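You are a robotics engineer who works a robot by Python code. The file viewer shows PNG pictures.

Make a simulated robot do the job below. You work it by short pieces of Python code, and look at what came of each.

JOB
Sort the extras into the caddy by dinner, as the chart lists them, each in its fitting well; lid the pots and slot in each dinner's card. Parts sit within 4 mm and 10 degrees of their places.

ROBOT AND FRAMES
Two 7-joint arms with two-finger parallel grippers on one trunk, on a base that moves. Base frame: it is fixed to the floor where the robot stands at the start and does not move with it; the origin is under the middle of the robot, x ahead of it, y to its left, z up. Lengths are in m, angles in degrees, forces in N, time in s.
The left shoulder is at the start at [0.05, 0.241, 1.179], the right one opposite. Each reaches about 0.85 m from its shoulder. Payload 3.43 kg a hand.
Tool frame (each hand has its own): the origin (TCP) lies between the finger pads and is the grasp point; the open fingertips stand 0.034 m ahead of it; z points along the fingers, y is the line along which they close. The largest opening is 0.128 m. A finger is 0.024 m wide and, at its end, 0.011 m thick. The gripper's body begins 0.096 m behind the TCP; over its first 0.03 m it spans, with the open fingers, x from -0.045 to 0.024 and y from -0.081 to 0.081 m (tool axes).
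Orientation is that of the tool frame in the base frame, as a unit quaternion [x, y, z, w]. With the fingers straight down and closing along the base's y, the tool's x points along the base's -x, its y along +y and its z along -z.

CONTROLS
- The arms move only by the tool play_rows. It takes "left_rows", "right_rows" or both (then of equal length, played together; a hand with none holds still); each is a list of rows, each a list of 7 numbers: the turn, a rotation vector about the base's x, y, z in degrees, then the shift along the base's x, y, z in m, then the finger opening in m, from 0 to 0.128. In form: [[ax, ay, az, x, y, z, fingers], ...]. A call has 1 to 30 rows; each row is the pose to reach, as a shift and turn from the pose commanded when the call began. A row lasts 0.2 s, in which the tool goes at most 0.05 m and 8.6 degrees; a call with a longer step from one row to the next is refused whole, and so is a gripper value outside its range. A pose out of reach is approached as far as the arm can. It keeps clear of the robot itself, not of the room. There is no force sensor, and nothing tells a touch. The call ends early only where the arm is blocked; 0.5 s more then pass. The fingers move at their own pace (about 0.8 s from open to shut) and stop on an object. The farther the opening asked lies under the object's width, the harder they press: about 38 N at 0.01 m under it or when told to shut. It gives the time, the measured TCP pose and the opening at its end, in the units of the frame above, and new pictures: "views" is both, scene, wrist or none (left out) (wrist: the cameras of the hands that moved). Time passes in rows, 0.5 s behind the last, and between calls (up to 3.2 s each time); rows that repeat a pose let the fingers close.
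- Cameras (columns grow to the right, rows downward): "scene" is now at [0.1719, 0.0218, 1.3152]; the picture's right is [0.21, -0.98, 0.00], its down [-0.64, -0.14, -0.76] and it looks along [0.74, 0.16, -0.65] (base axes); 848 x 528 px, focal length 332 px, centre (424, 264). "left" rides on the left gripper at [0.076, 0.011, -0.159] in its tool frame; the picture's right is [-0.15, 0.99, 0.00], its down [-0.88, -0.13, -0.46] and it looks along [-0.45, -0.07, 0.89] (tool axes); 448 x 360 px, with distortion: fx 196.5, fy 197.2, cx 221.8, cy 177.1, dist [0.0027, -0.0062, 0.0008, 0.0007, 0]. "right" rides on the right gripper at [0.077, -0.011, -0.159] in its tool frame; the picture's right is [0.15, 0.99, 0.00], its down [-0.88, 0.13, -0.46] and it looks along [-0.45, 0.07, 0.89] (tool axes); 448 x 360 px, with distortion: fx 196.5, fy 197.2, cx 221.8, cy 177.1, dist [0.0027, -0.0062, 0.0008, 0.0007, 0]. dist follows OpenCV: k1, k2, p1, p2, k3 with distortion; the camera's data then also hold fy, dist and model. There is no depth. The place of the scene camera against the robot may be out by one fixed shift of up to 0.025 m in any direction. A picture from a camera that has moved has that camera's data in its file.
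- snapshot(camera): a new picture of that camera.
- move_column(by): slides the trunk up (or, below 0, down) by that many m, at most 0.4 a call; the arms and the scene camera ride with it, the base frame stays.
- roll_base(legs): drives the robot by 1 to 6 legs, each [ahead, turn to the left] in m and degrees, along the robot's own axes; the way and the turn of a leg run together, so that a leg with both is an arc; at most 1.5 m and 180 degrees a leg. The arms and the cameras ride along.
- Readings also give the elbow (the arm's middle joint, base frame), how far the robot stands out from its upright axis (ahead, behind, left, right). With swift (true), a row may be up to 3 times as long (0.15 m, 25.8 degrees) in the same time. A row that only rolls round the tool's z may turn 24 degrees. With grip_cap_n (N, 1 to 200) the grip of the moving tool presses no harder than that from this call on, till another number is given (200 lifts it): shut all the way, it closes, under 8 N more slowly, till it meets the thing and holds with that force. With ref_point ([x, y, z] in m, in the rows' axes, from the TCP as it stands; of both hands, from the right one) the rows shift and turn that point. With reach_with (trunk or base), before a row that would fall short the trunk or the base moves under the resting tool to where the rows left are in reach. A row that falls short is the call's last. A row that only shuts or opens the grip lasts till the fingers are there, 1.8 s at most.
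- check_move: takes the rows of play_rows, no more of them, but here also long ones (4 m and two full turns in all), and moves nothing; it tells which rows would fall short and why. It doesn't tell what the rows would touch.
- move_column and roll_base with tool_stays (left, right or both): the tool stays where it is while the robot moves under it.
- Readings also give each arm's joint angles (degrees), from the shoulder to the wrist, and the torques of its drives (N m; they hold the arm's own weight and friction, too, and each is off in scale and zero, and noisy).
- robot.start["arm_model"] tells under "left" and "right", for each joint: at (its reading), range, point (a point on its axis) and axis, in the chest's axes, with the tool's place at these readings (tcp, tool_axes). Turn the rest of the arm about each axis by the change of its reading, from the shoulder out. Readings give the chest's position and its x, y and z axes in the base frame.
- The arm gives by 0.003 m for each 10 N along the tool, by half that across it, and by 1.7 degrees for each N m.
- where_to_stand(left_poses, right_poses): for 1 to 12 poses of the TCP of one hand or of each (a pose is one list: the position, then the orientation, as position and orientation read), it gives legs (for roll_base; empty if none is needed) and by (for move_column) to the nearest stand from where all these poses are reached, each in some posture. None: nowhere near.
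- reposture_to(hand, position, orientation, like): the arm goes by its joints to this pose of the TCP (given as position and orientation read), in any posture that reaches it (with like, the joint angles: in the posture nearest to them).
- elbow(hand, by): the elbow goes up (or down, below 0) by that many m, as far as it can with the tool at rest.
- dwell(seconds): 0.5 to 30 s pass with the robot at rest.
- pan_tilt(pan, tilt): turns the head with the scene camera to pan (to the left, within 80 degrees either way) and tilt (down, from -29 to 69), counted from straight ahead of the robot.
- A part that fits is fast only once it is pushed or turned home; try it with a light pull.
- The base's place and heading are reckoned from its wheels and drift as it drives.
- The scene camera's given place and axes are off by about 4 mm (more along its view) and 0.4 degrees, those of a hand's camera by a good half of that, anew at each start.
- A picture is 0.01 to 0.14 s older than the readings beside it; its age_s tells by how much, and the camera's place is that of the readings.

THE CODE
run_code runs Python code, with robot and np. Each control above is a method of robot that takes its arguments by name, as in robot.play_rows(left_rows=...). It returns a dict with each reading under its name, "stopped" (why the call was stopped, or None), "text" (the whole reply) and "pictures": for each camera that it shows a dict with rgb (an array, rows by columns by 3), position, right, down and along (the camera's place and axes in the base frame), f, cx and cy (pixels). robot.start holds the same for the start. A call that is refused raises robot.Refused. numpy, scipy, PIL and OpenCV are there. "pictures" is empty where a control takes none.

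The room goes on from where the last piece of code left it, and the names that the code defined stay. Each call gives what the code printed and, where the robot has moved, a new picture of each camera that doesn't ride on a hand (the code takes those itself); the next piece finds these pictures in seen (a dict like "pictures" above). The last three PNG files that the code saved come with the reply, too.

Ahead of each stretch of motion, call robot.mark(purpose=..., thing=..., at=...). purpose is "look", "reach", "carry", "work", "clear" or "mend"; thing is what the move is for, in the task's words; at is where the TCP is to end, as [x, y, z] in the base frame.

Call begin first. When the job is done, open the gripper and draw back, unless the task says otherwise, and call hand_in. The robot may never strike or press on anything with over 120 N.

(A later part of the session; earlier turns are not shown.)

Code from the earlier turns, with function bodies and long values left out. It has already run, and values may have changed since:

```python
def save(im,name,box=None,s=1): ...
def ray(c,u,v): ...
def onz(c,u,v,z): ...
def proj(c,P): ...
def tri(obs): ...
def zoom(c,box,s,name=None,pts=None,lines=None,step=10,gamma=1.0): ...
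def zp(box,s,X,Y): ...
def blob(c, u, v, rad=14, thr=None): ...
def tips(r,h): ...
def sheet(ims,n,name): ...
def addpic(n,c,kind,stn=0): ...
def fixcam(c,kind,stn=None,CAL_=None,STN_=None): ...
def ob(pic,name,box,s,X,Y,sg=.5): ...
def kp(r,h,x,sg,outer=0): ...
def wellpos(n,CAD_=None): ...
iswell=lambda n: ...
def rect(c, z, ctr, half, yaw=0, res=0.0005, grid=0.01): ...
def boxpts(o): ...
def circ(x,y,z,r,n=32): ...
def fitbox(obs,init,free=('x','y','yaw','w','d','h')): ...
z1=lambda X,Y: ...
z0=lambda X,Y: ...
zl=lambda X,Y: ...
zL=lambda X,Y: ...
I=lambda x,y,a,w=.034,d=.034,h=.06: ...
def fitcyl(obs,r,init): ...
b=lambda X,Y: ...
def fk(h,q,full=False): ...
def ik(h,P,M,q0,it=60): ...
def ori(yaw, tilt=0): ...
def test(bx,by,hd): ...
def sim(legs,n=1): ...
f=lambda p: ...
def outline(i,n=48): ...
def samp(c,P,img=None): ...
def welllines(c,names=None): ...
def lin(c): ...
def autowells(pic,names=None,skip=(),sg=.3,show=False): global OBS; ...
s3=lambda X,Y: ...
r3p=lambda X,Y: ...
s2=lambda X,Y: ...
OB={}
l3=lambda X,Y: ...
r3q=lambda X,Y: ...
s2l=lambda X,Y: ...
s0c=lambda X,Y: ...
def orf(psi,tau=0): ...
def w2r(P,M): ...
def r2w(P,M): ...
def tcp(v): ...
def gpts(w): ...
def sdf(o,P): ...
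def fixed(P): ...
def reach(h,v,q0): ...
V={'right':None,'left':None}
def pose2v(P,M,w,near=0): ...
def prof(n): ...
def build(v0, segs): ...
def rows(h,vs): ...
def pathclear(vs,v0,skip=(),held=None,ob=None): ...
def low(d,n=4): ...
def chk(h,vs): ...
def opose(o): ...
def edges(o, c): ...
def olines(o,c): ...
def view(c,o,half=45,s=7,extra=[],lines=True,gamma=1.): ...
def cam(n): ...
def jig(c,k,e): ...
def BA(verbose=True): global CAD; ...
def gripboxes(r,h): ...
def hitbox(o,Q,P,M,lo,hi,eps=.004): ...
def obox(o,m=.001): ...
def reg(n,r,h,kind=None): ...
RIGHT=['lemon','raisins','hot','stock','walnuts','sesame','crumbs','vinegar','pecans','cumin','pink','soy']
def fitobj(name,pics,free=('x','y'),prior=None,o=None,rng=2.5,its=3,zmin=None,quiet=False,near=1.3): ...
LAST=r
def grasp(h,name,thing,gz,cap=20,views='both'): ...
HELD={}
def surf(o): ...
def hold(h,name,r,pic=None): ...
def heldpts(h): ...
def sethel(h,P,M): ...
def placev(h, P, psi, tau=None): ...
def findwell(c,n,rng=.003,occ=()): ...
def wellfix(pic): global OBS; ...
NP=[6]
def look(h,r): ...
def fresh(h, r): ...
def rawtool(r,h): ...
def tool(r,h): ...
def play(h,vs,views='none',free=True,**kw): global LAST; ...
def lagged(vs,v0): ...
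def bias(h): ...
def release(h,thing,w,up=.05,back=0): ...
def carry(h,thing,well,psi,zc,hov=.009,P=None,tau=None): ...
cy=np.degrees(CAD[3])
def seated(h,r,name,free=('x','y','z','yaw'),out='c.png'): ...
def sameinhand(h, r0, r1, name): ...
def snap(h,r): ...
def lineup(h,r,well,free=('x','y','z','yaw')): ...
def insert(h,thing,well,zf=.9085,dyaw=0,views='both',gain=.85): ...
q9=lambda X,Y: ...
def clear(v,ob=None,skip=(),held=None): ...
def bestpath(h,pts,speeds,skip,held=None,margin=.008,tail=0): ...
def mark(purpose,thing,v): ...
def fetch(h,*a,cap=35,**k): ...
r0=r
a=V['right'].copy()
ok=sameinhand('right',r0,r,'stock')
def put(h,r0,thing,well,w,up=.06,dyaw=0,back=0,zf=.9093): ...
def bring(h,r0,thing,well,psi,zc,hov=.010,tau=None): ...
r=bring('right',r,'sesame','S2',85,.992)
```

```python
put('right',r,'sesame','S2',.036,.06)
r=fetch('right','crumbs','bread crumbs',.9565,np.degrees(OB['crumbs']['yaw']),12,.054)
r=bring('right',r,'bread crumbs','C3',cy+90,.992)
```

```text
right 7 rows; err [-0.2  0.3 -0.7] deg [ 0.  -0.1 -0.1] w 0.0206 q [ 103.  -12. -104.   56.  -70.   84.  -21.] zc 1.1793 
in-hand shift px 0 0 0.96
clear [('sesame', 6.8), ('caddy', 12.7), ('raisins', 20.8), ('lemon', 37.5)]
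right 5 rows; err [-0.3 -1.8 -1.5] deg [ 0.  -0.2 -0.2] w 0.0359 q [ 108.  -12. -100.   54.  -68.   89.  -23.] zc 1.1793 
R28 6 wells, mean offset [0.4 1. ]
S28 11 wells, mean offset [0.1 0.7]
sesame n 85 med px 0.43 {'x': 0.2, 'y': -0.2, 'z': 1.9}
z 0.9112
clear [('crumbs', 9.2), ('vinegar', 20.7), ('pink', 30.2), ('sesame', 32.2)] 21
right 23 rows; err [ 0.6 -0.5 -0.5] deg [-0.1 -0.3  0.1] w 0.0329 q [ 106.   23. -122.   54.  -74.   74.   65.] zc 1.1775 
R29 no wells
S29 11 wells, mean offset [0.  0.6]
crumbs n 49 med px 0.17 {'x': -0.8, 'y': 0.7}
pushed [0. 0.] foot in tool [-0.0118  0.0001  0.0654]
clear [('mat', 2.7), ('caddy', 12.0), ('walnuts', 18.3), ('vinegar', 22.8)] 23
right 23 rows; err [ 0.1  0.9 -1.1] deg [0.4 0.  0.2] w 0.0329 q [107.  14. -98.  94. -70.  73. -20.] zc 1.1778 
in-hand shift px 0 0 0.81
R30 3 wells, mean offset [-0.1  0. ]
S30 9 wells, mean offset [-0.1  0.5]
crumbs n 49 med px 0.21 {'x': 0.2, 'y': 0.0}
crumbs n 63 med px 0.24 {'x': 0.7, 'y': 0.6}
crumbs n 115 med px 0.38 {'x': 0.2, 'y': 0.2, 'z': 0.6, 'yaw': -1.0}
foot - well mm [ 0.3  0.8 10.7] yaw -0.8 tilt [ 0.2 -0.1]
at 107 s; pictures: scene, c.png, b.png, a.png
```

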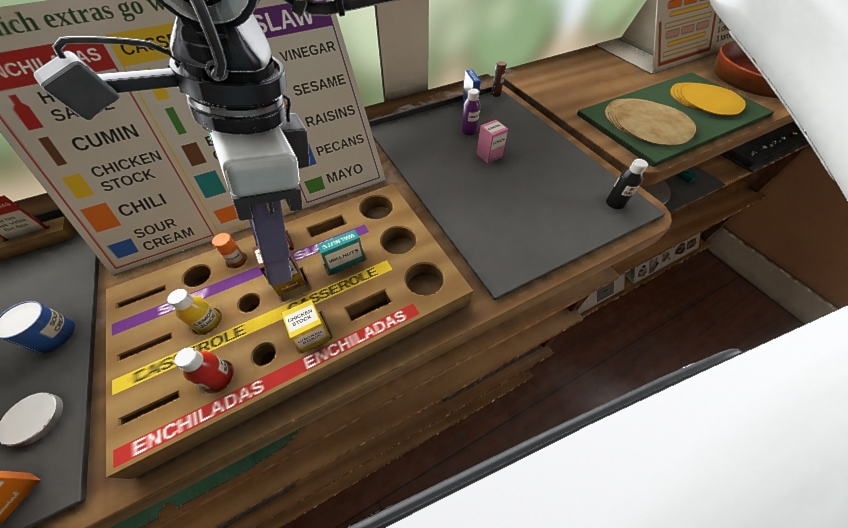

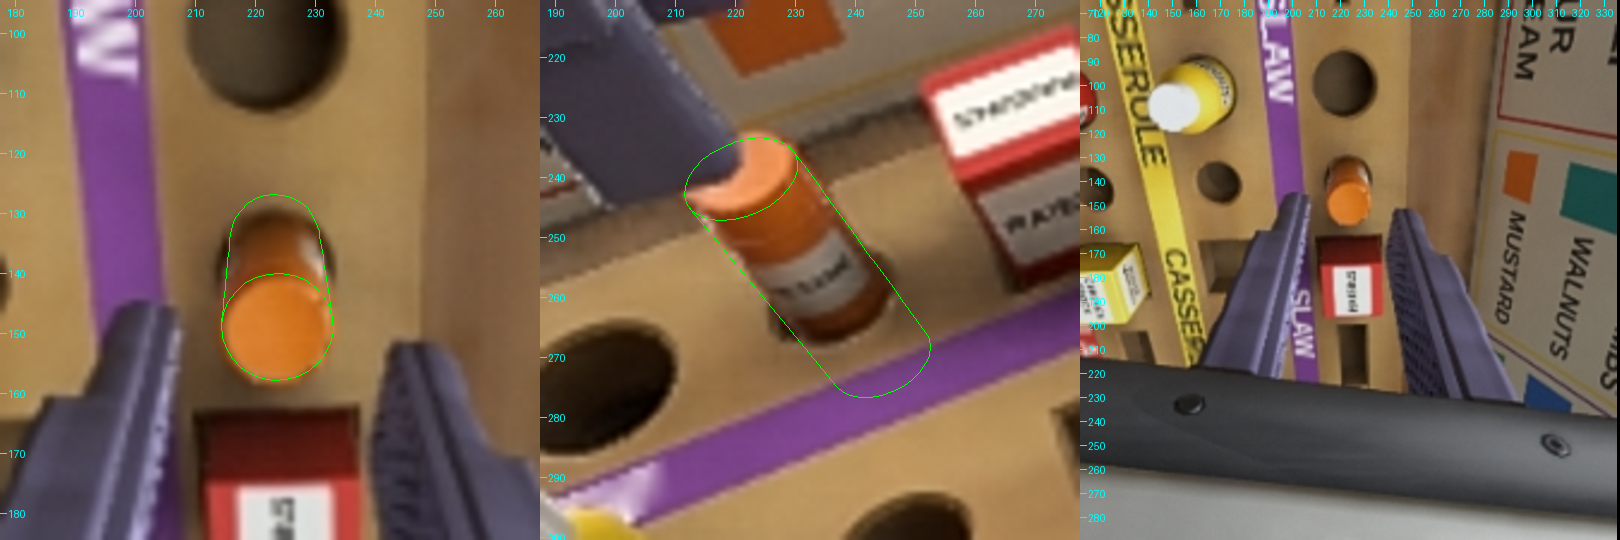

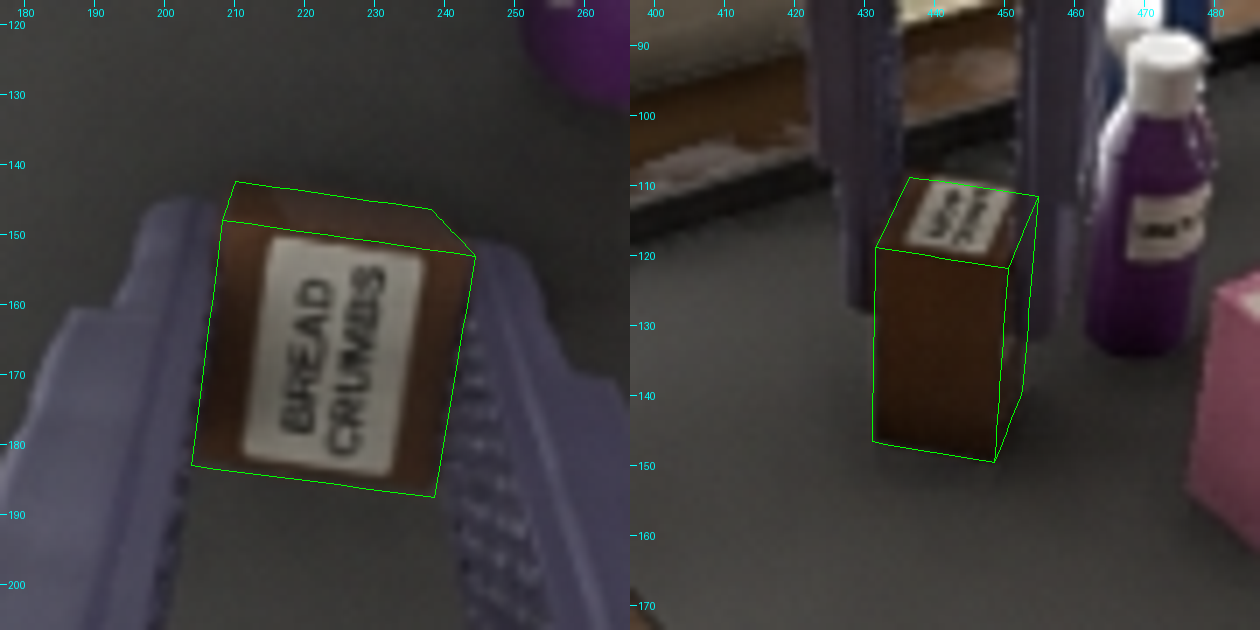

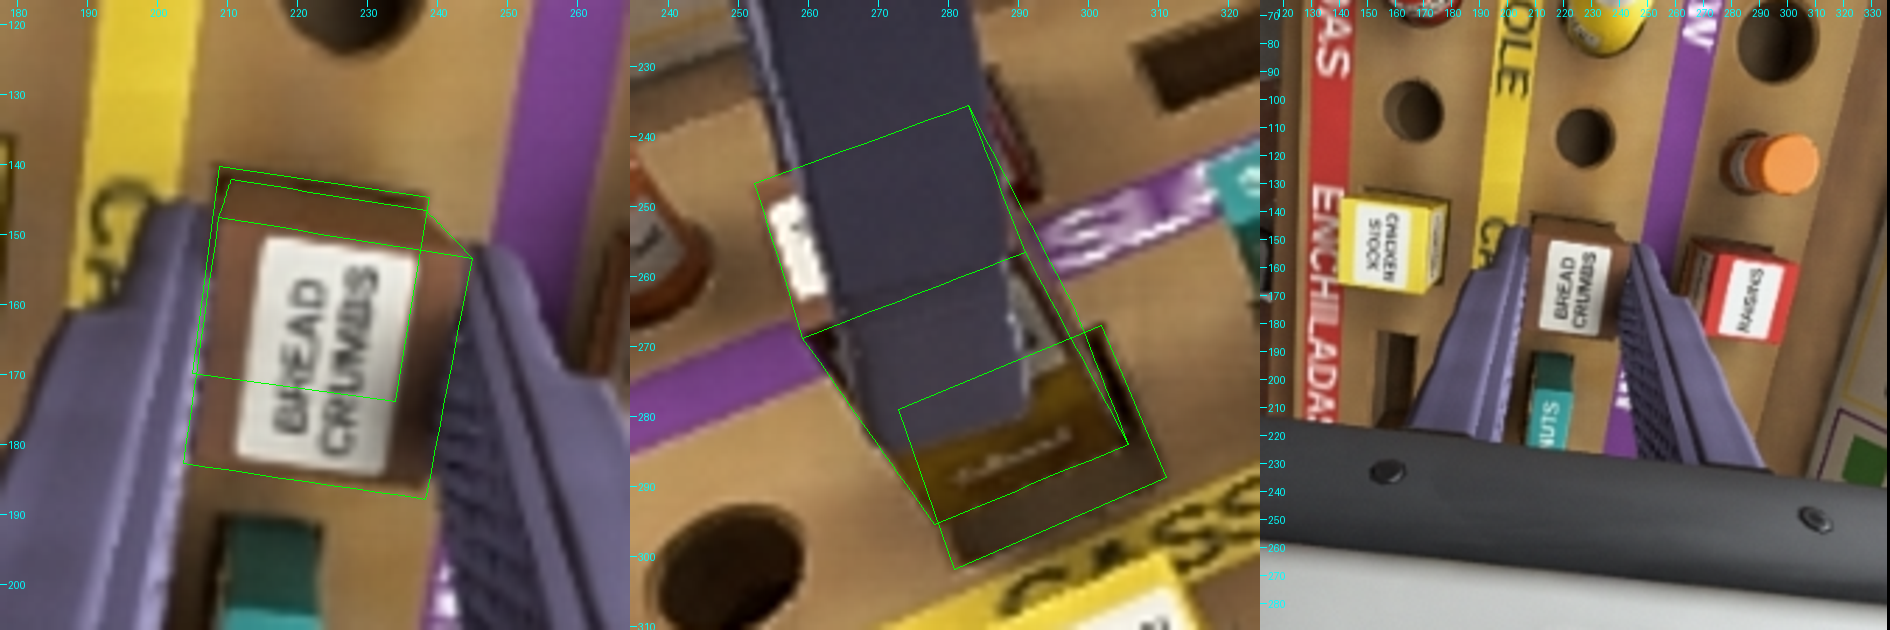

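```python
put('right',r,'bread crumbs','C3',.047,.06,dyaw=.2)
w=wellpos('S1')
for ps in(60,75,90):print(ps,low(clear([w[0],w[1],.958,ps,16,.043],None,['vinegar'])))
r=fetch('right','vinegar','vinegar',.958,-5,16,.05,zt=1.035)
r=bring('right',r,'vinegar','S1',80,.994)
```

```text
right 7 rows; err [-0.2 -0.9 -0. ] deg [ 0.1  0.  -0.2] w 0.0329 q [ 105.   14. -102.   95.  -72.   69.  -20.] zc 1.1779 
in-hand shift px 0 0 1.0
clear [('crumbs', 6.1), ('caddy', 10.2), ('stock', 22.1), ('raisins', 22.3)]
right 5 rows; err [ 0.1 -0.3 -1.5] deg [ 0.1  0.  -0.1] w 0.0468 q [109.  14. -97.  93. -67.  76. -21.] zc 1.1778 
R31 4 wells, mean offset [0.2 1.3]
S31 10 wells, mean offset [-0.1  0.5]
crumbs n 109 med px 0.51 {'x': -1.1, 'y': 0.2, 'z': 3.4, 'yaw': -1.0}
z 0.9127
60 [('caddy', 5.6), ('sesame', 12.0), ('lemon', 15.3), ('mat', 31.3)]
75 [('caddy', 5.6), ('lemon', 15.9), ('sesame', 18.1), ('mat', 31.3)]
90 [('caddy', 5.6), ('lemon', 19.9), ('sesame', 24.7), ('mat', 31.3)]
clear [('vinegar', 9.4), ('mat', 33.3), ('crumbs', 39.6), ('walnuts', 41.6)] 20
right 22 rows; err [-0.4  1.5 -2.4] deg [0.2 0.  0. ] w 0.0282 q [ 103.   36. -114.   57.  -78.   68.   23.] zc 1.1794 
R32 no wells
S32 10 wells, mean offset [-0.   0.5]
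vinegar n 65 med px 0.8 {'x': 2.2, 'y': -0.2}
pushed [0.  0.4] foot in tool [-0.0114  0.0002  0.0664]
clear [('mat', 3.3), ('caddy', 12.0), ('sesame', 19.8), ('lemon', 31.0)] 20
right 20 rows; err [ 0.3 -0.6 -1.1] deg [0.3 0.2 0.1] w 0.0282 q [104.  -5. -98.  66. -70.  71. -12.] zc 1.1777 
in-hand shift px 1 1 0.92
R33 3 wells, mean offset [-0.7  0.9]
S33 10 wells, mean offset [-0.   0.6]
vinegar n 57 med px 0.37 {'x': 0.2, 'y': 0.5}
vinegar n 26 med px 0.26 {'x': -0.4, 'y': -0.7}
vinegar n 88 med px 0.41 {'x': 0.4, 'y': 0.3, 'z': -1.1}
foot - well mm [0.3 0.3 9. ] yaw -10.2 tilt [ 0.3 -0.1]
at 120 s; pictures: scene, c.png, b.png, a.png
```

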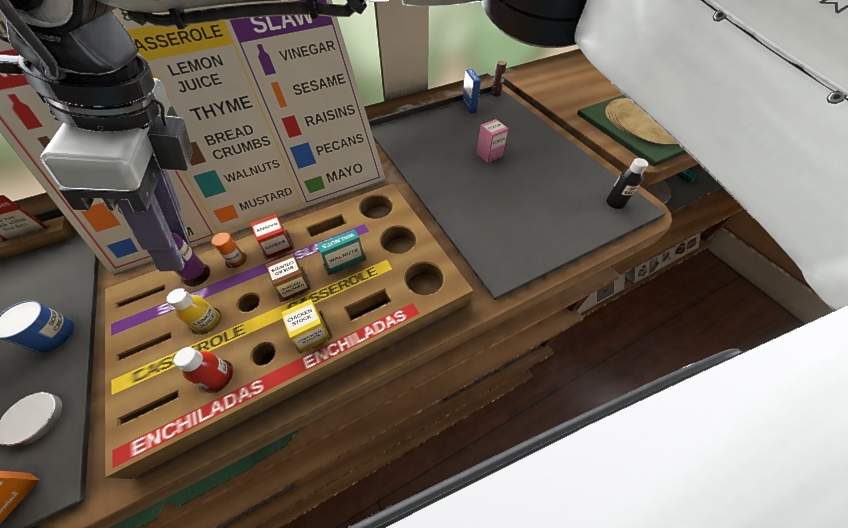

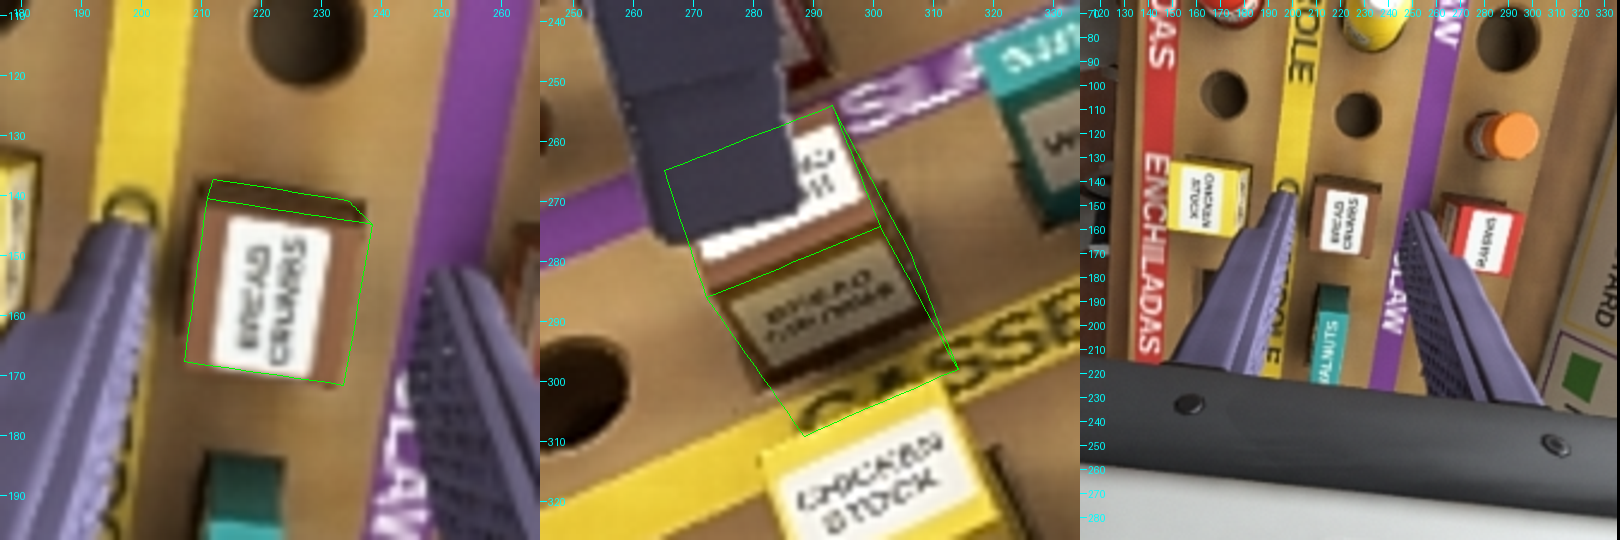

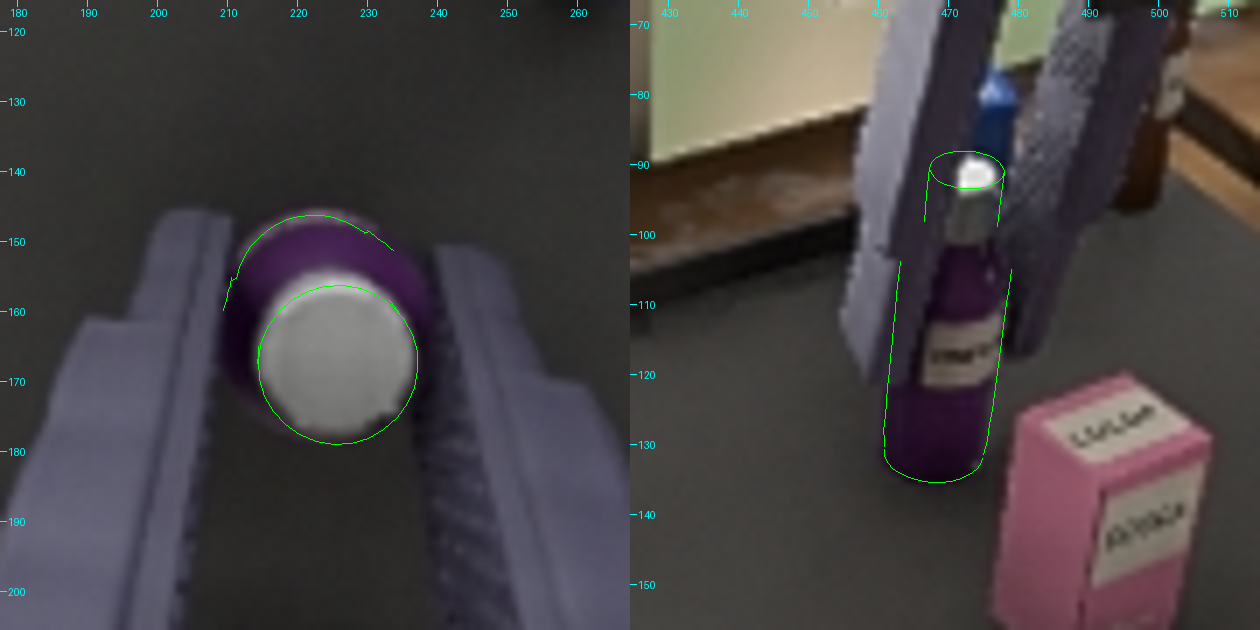

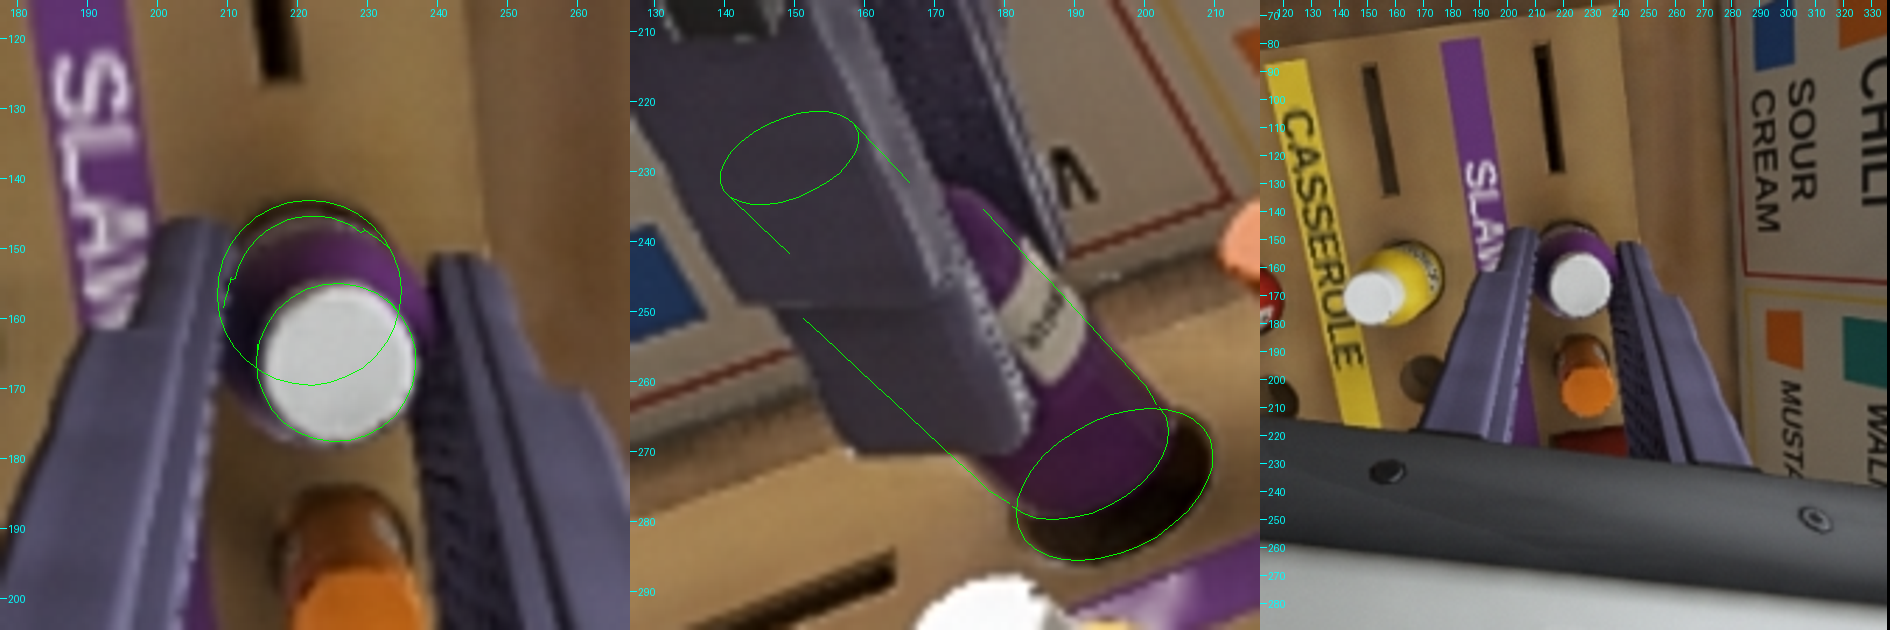

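```python
put('right',r,'vinegar','S1',.043,.065)
for k in('pecans','cumin'):OB[k]=fitobj(k,['S33','R4','R32','R29'],('x','y','yaw'))
r=fetch('right','pecans','pecans',.960,np.degrees(OB['pecans']['yaw'])+90,32,.042,zt=1.035)
r=bring('right',r,'pecans','S4',cy+90,.985)
```

```text
right 7 rows; err [ 0.2 -0.9  0.1] deg [ 0.2  0.1 -0. ] w 0.0282 q [ 101.   -5. -101.   68.  -72.   68.  -12.] zc 1.1777 
in-hand shift px 0 0 0.99
clear [('vinegar', 6.3), ('caddy', 11.3), ('lemon', 17.6), ('sesame', 18.9)]
right 5 rows; err [ 0.5 -1.3 -0.4] deg [0.2 0.  0. ] w 0.0434 q [106.  -5. -96.  65. -68.  74. -13.] zc 1.1777 
R34 3 wells, mean offset [0.9 1.4]
S34 10 wells, mean offset [0.  0.7]
vinegar n 75 med px 0.36 {'x': -0.4, 'y': -0.4, 'z': 0.3}
z 0.9096
pecans n 335 med px 0.35 {'x': 0.7, 'y': -0.9, 'yaw': -0.9}
cumin n 180 med px 0.38 {'x': 0.8, 'y': -0.5}
clear [('pecans', 11.7), ('chart', 18.5), ('vinegar', 21.5), ('lemon', 32.7)] 21
right 23 rows; err [-0.8 -0.8 -1.1] deg [-0.1 -0.   0.1] w 0.0143 q [  98.   33. -112.   46.  -86.   53.   27.] zc 1.1778 
R35 no wells
S35 10 wells, mean offset [-0.   0.5]
pecans n 45 med px 0.14 {'x': -0.0, 'y': -0.3}
pushed [-0.1 -0.3] foot in tool [-0.0275  0.0002  0.0622]
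clear [('mat', 3.5), ('caddy', 11.4), ('chart', 26.6), ('raisins', 30.7)] 17
right 17 rows; err [-1.4 -1.1 -0.9] deg [ 0.   0.2 -0.1] w 0.0143 q [ 96.  31. -94.  86. -61.  67. -48.] zc 1.184 
in-hand shift px 0 0 0.85
R36 3 wells, mean offset [0.8 1.2]
S36 9 wells, mean offset [0.  0.5]
pecans n 45 med px 0.19 {'x': -0.2, 'y': -0.6}
pecans n 82 med px 0.23 {'x': -1.1, 'y': -1.1}
pecans n 128 med px 0.21 {'x': -0.3, 'y': -0.9, 'z': -0.8, 'yaw': -0.3}
foot - well mm [-0.9 -1.3  9.3] yaw -0.4 tilt [-0.   0.3]
at 133 s; pictures: scene, c.png, b.png, a.png
```

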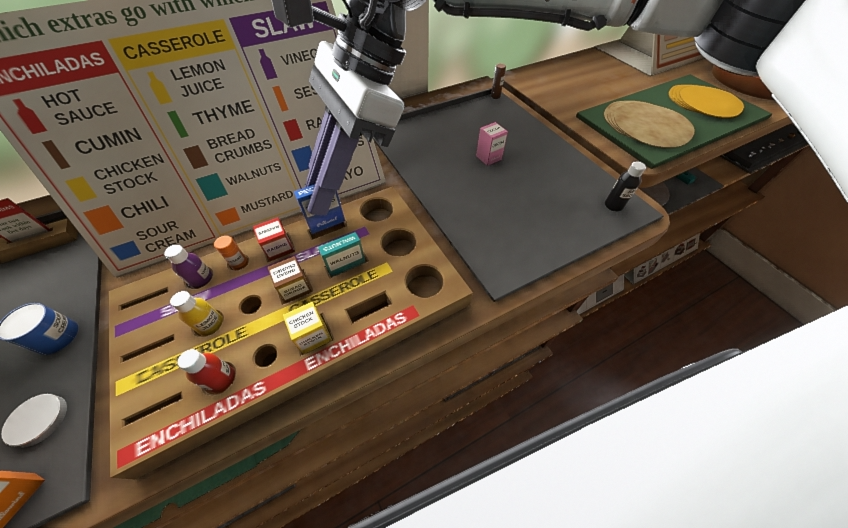

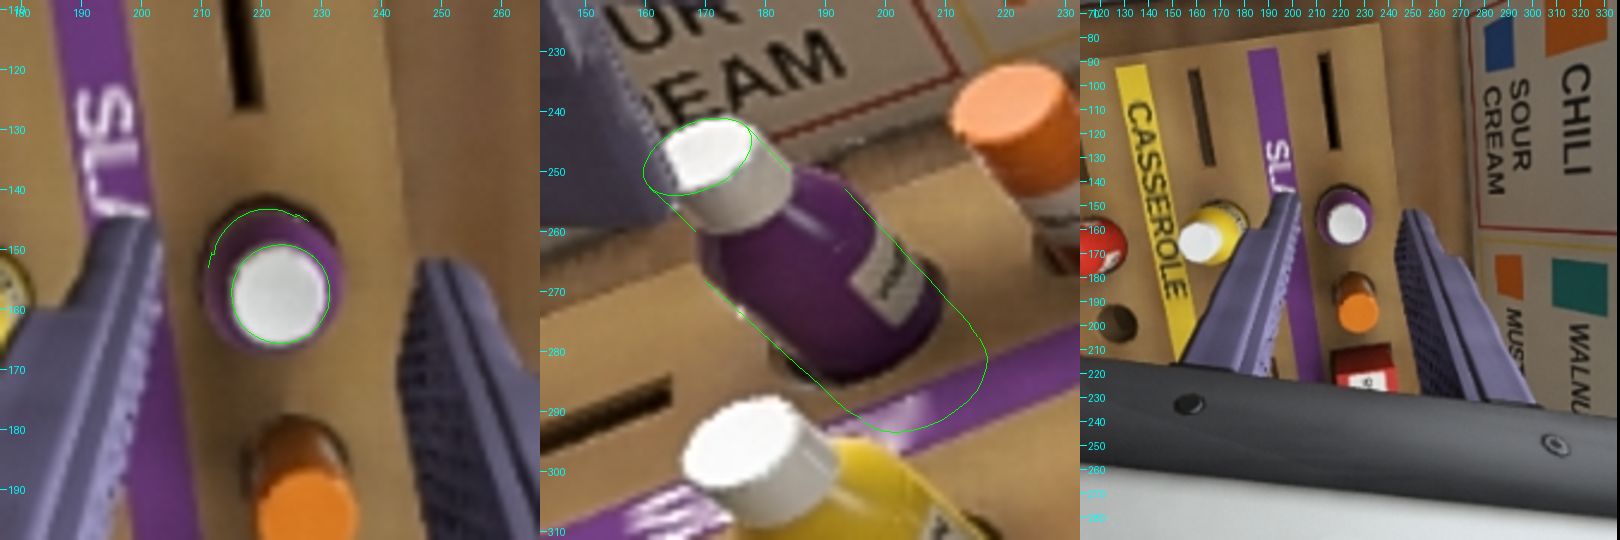

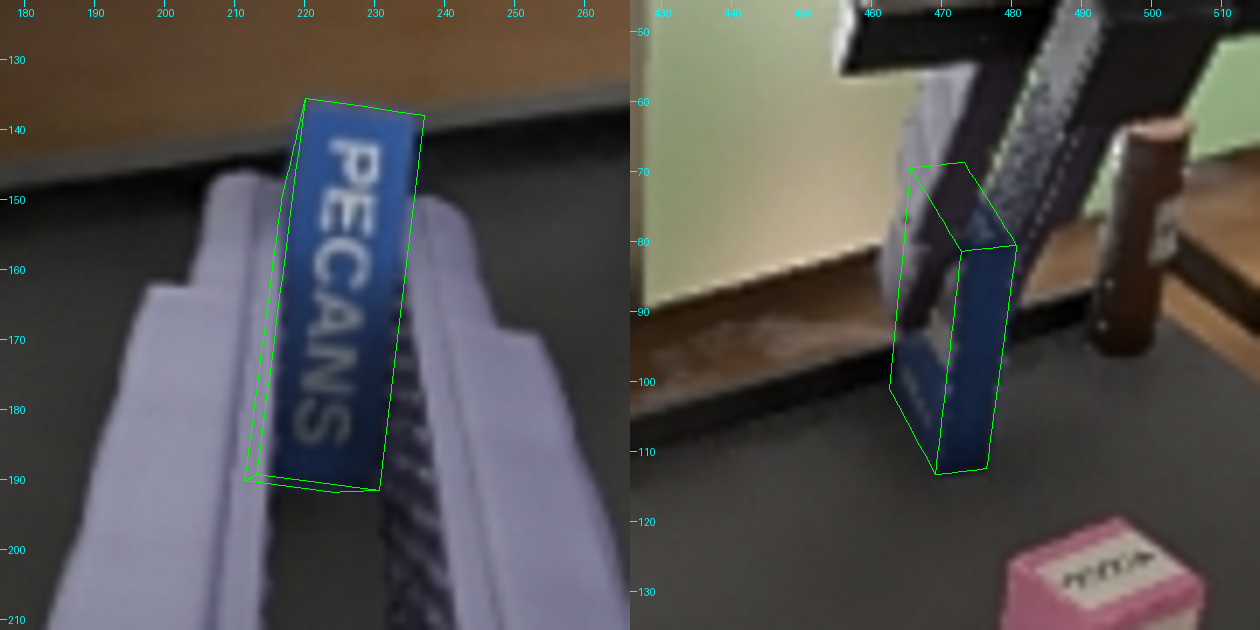

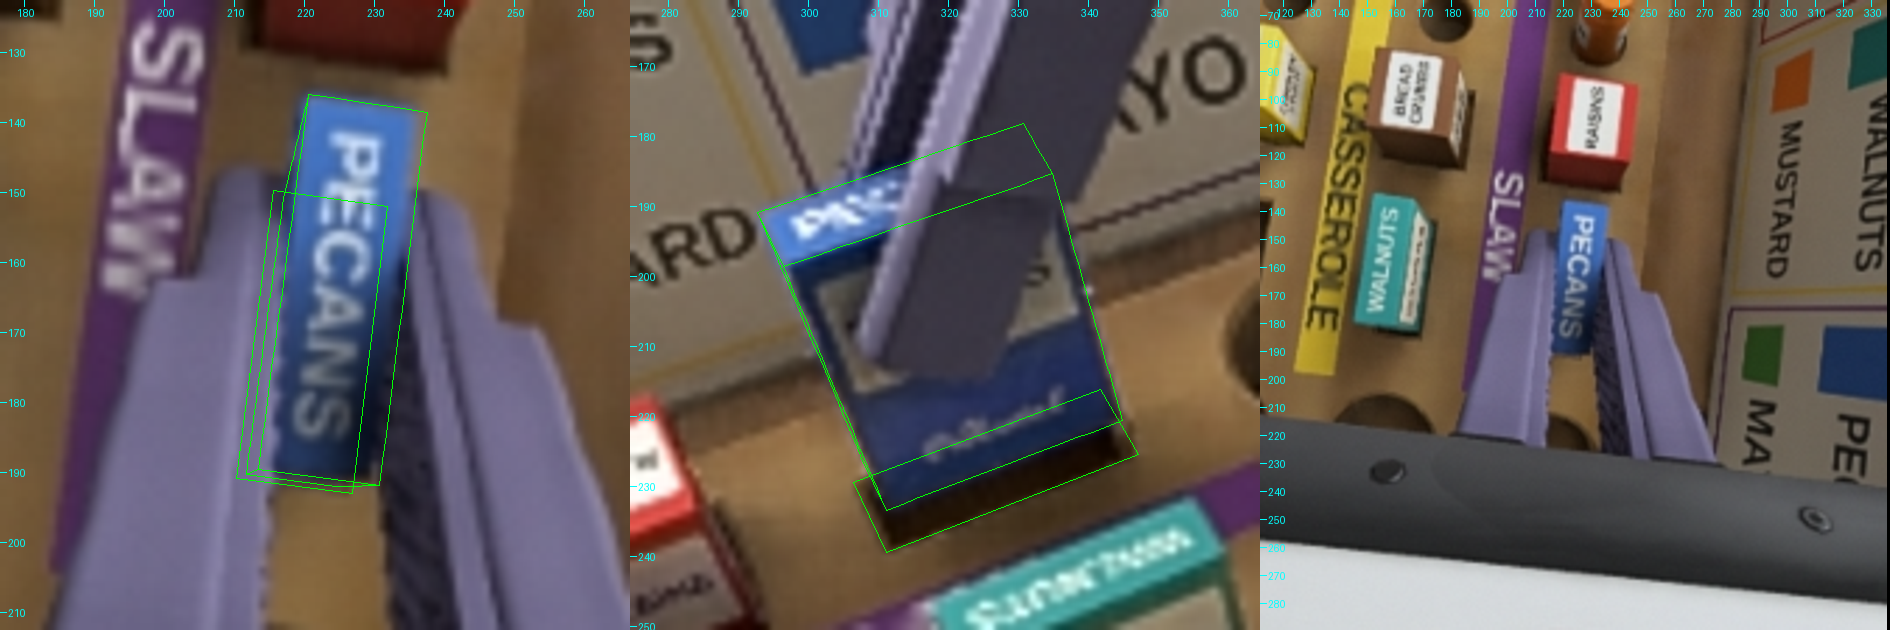

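```python
_fixed=fixed
def fixed(P):
    d=_fixed(P);d['chart']-=.012;return d
put('right',r,'pecans','S4',.032,.06,dyaw=.2,back=.015)
w=wellpos('E2');o=OB['cumin']
for ta in(40,44):
  for gz in(.96,.963):
    print('pick',ta,reach('right',[o['x'],o['y'],gz,-18,ta,.04],LAST['right_joint angles'])[1:],reach('right',[o['x'],o['y'],1.03,-18,ta,.04],LAST['right_joint angles'])[1:])
    for ps in(40,60,85,95):
        v=[w[0],w[1],gz+.0013,ps,ta,.034];print(ta,gz,ps,low(clear(v,None,['cumin'])),np.round(reach('right',v,LAST['right_joint angles'])[0]))
```

```text
right 7 rows; err [-0.5  0.5  0.6] deg [-0.2  0.1  0.2] w 0.0143 q [ 93.  30. -95.  85. -63.  64. -50.] zc 1.1841 
in-hand shift px 0 0 1.0
clear [('pecans', 7.0), ('caddy', 11.8), ('walnuts', 35.1), ('raisins', 35.8)]
right 5 rows; err [-0.1 -0.1 -0.9] deg [-0.   0.1  0.1] w 0.0326 q [ 98.  32. -92.  84. -60.  71. -49.] zc 1.184 
R37 3 wells, mean offset [0.5 0.2]
S37 9 wells, mean offset [0.1 0.6]
pecans n 136 med px 0.25 {'x': -0.2, 'y': 0.7, 'z': 2.0, 'yaw': -0.6}
z 0.9113
pick 40 (np.float64(1.721670562118544e-05), np.float64(0.5901436605418403)) (np.float64(1.3124732029239392e-05), np.float64(0.5914558990111044))
40 0.96 40 [('hot', 0.6), ('stock', 2.5), ('caddy', 7.7), ('mat', 33.3)] [ 101.   10. -102.  134. -131.   73.   92.]
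40 0.96 60 [('stock', 4.3), ('hot', 6.1), ('caddy', 7.7), ('mat', 33.3)] [ 101.   21. -104.  133. -126.   53.   65.]
40 0.96 85 [('caddy', 7.7), ('stock', 10.5), ('hot', 15.5), ('crumbs', 30.8)] [ 101.   28. -106.  124.  -95.   36.   12.]
40 0.96 95 [('caddy', 7.7), ('stock', 13.3), ('hot', 19.5), ('crumbs', 26.8)] [  96.   28. -101.  118.  -81.   41.  -12.]
pick 40 (np.float64(1.6631549761104954e-05), np.float64(0.5900296533302679)) (np.float64(1.3124732029239392e-05), np.float64(0.5914558990111044))
40 0.963 40 [('hot', 0.6), ('stock', 3.9), ('caddy', 10.7), ('crumbs', 34.9)] [ 101.   10. -102.  134. -130.   72.   93.]
40 0.963 60 [('stock', 5.6), ('hot', 6.1), ('caddy', 10.7), ('mat', 36.3)] [ 102.   21. -104.  133. -126.   52.   65.]
40 0.963 85 [('caddy', 10.7), ('stock', 12.6), ('hot', 15.5), ('crumbs', 32.0)] [ 101.   28. -105.  124.  -95.   37.   12.]
40 0.963 95 [('caddy', 10.7), ('stock', 15.2), ('hot', 19.5), ('crumbs', 28.2)] [  97.   28. -101.  118.  -81.   41.  -12.]
pick 44 (np.float64(1.7852970202940222e-05), np.float64(0.5775940516051162)) (np.float64(0.00019460791463046624), np.float64(0.577498581599692))
44 0.96 40 [('hot', 0.4), ('stock', 2.2), ('caddy', 7.8), ('mat', 33.5)] [  95.   11. -102.  136. -139.   77.   93.]
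44 0.96 60 [('stock', 2.8), ('hot', 5.8), ('caddy', 7.8), ('mat', 33.5)] [  96.   24. -103.  135. -134.   54.   66.]
44 0.96 85 [('caddy', 7.8), ('stock', 9.0), ('hot', 15.2), ('crumbs', 30.2)] [  99.   30. -106.  125.  -99.   33.   12.]
44 0.96 95 [('caddy', 7.8), ('stock', 11.3), ('hot', 19.3), ('crumbs', 25.8)] [  94.   31. -101.  119.  -81.   37.  -15.]
pick 44 (np.float64(1.6880014681775148e-05), np.float64(0.5774159352713863)) (np.float64(0.00019460791463046624), np.float64(0.577498581599692))
44 0.963 40 [('hot', 0.4), ('stock', 3.1), ('caddy', 10.8), ('crumbs', 34.8)] [  96.   11. -101.  137. -138.   77.   93.]
44 0.963 60 [('stock', 4.7), ('hot', 5.8), ('caddy', 10.8), ('mat', 36.5)] [  97.   24. -103.  135. -133.   54.   66.]
44 0.963 85 [('caddy', 10.8), ('stock', 10.9), ('hot', 15.2), ('crumbs', 31.3)] [  99.   30. -106.  125.  -98.   33.   12.]
44 0.963 95 [('caddy', 10.8), ('stock', 13.5), ('hot', 19.3), ('crumbs', 27.0)] [  94.   31. -101.  119.  -80.   38.  -15.]
at 136 s; pictures: scene, c.png
```

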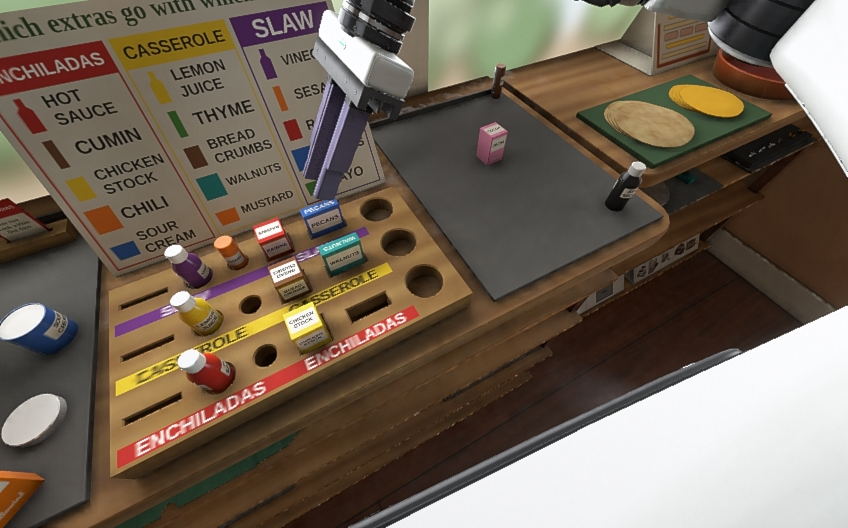

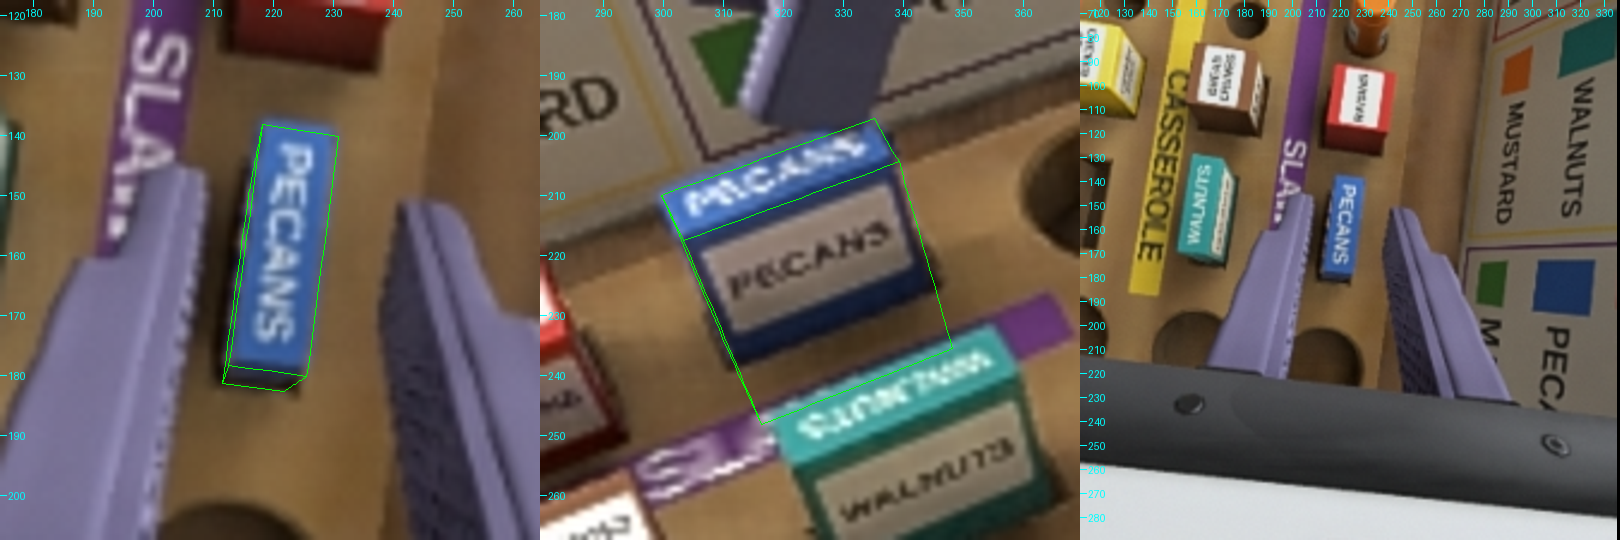

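```python
r=fetch('right','cumin','cumin',.959,-17,42,.046,zt=1.03)
r=bring('right',r,'cumin','E2',94,.992)
```

```text
clear [('cumin', 10.8), ('pecans', 30.6), ('mat', 32.9), ('chart', 37.6)] 20
right 22 rows; err [-0.9  0.5 -1.8] deg [ 0.  -0.1  0.1] w 0.0208 q [  93.   36. -109.   41.  -94.   42.   28.] zc 1.1805 
R38 no wells
S38 9 wells, mean offset [-0.   0.5]
cumin n 37 med px 0.39 {'x': 0.9, 'y': -0.1}
pushed [0.  0.1] foot in tool [-0.0333 -0.0001  0.0565]
clear [('mat', 3.1), ('caddy', 11.9), ('hot', 18.1), ('stock', 19.0)] 23
right 23 rows; err [-0.6 -0.1 -0.8] deg [ 0.1 -0.1 -0. ] w 0.0208 q [ 101.   30. -101.  120.  -76.   39.  -12.] zc 1.18 
in-hand shift px 2 -1 0.69
R39 1 wells, mean offset [0.  2.3]
S39 6 wells, mean offset [-0.3  0.5]
cumin n 46 med px 0.44 {'x': -0.3, 'y': -0.4}
cumin n 28 med px 0.45 {'x': 0.3, 'y': -1.4}
cumin n 75 med px 0.58 {'x': -0.6, 'y': -1.2, 'z': 1.7}
foot - well mm [-0.7 -1.1 11.9] yaw 15.5 tilt [ 0.1 -0.1]
at 146 s; pictures: scene, b.png, a.png
```

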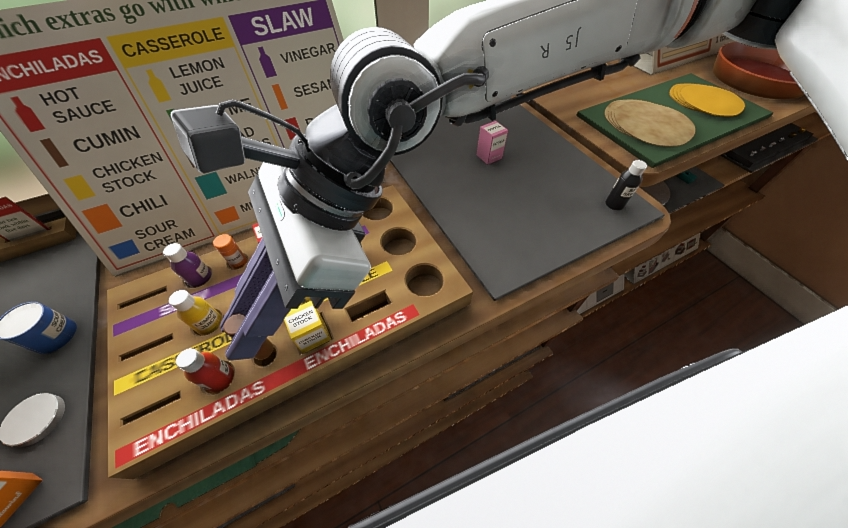

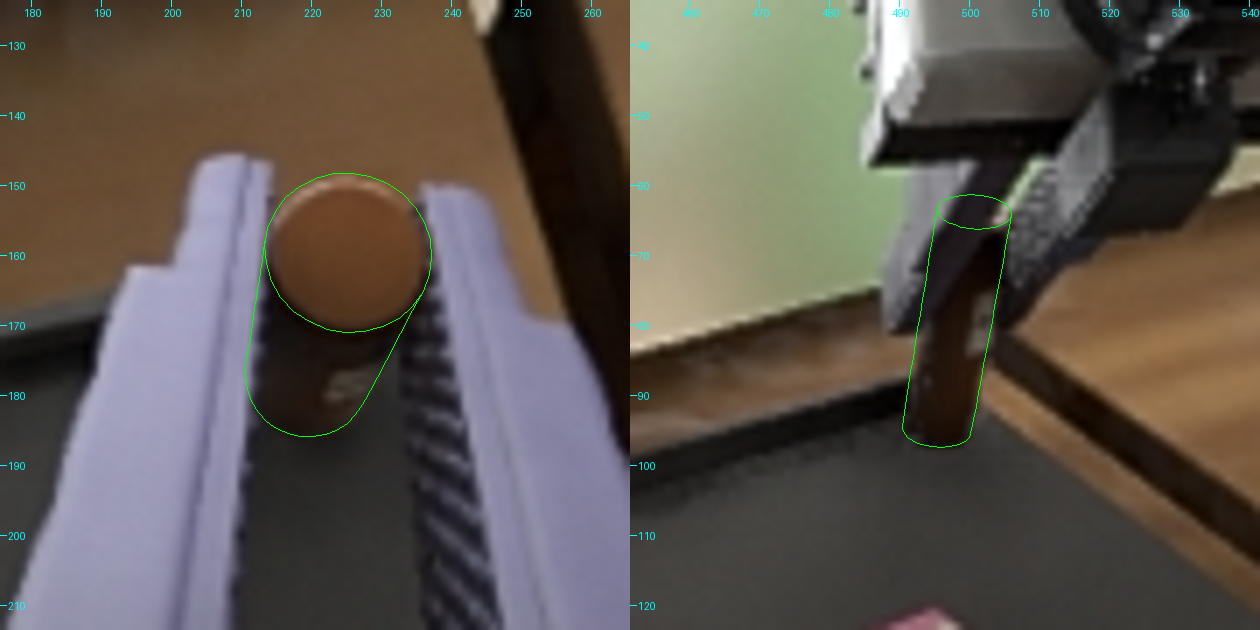

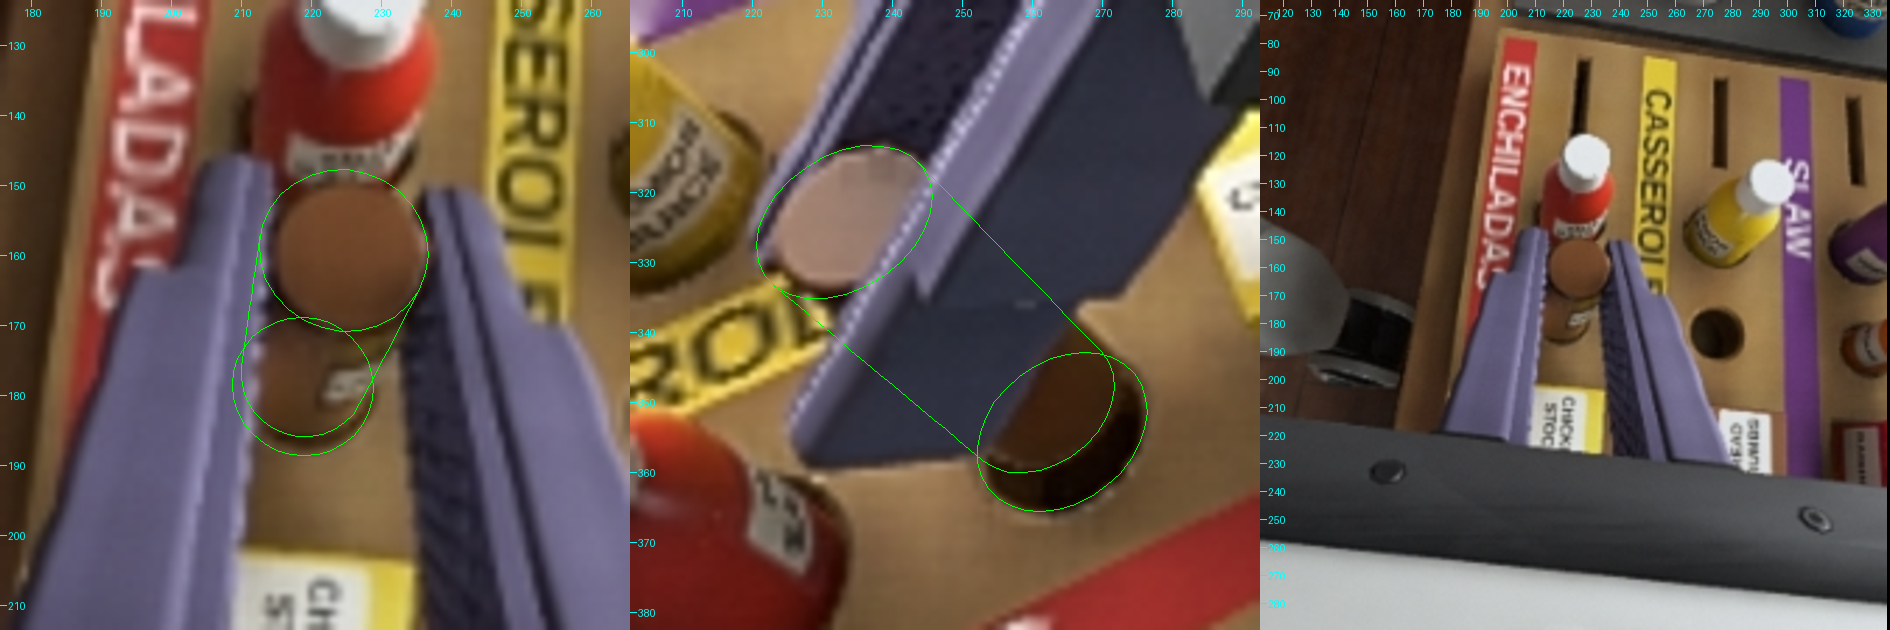

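```python
r1=insert('right','cumin','E2',zf=.9093)
ok=sameinhand('right',r,r1,'cumin');seated('right',r1,'cumin')
if ok:
    HELD.pop('right');a=V['right'].copy();a[5]=.035;b=a.copy();b[2]+=.06;b[1]-=.012;c=np.array([.68,-.50,1.09,70,25,.06])
    vs=np.vstack([a,build(a,[(b,.025,0),(c,.04,2)])]);cl=pathclear(vs[1:],a);print(low(cl),low(pathclear(lagged(vs[1:],a),a)),chk('right',vs));assert min(cl.values())>.003
    mark('clear','cumin',c);r=play('right',vs,'both');look('right',r)
    c=cam('S%d'%NP[0]);zoom(c,(100,170,480,480),4,'a.png',lines=sum([olines(OB[k],c)[:] for k in RIGHT[:10]],[]))
```

```text
right 7 rows; err [-0.6  0.2 -0.3] deg [ 0.2 -0.1 -0.1] w 0.0208 q [  98.   29. -104.  119.  -81.   36.  -12.] zc 1.18 
in-hand shift px 0 0 0.83
R40 2 wells, mean offset [0.3 1.2]
S40 5 wells, mean offset [0.  0.4]
cumin n 43 med px 0.51 {'x': 0.5, 'y': 0.2, 'z': 0.3}
z 0.9096
[('cumin', 5.5), ('caddy', 10.7), ('stock', 13.5), ('hot', 19.4)] [('cumin', 5.5), ('caddy', 9.7), ('stock', 13.1), ('hot', 19.3)] every row is in reach
right 17 rows; err [ 1.6  0.2 -1.5] deg [ 0.2 -0.1 -0.2] w 0.059 q [114.  80. -93.  99. -63.  93. -47.] zc 1.1866 
R41 2 wells, mean offset [-0.1  0.9]
S41 8 wells, mean offset [-0.1  0.7]
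at 152 s; pictures: scene, c.png, a.png
```

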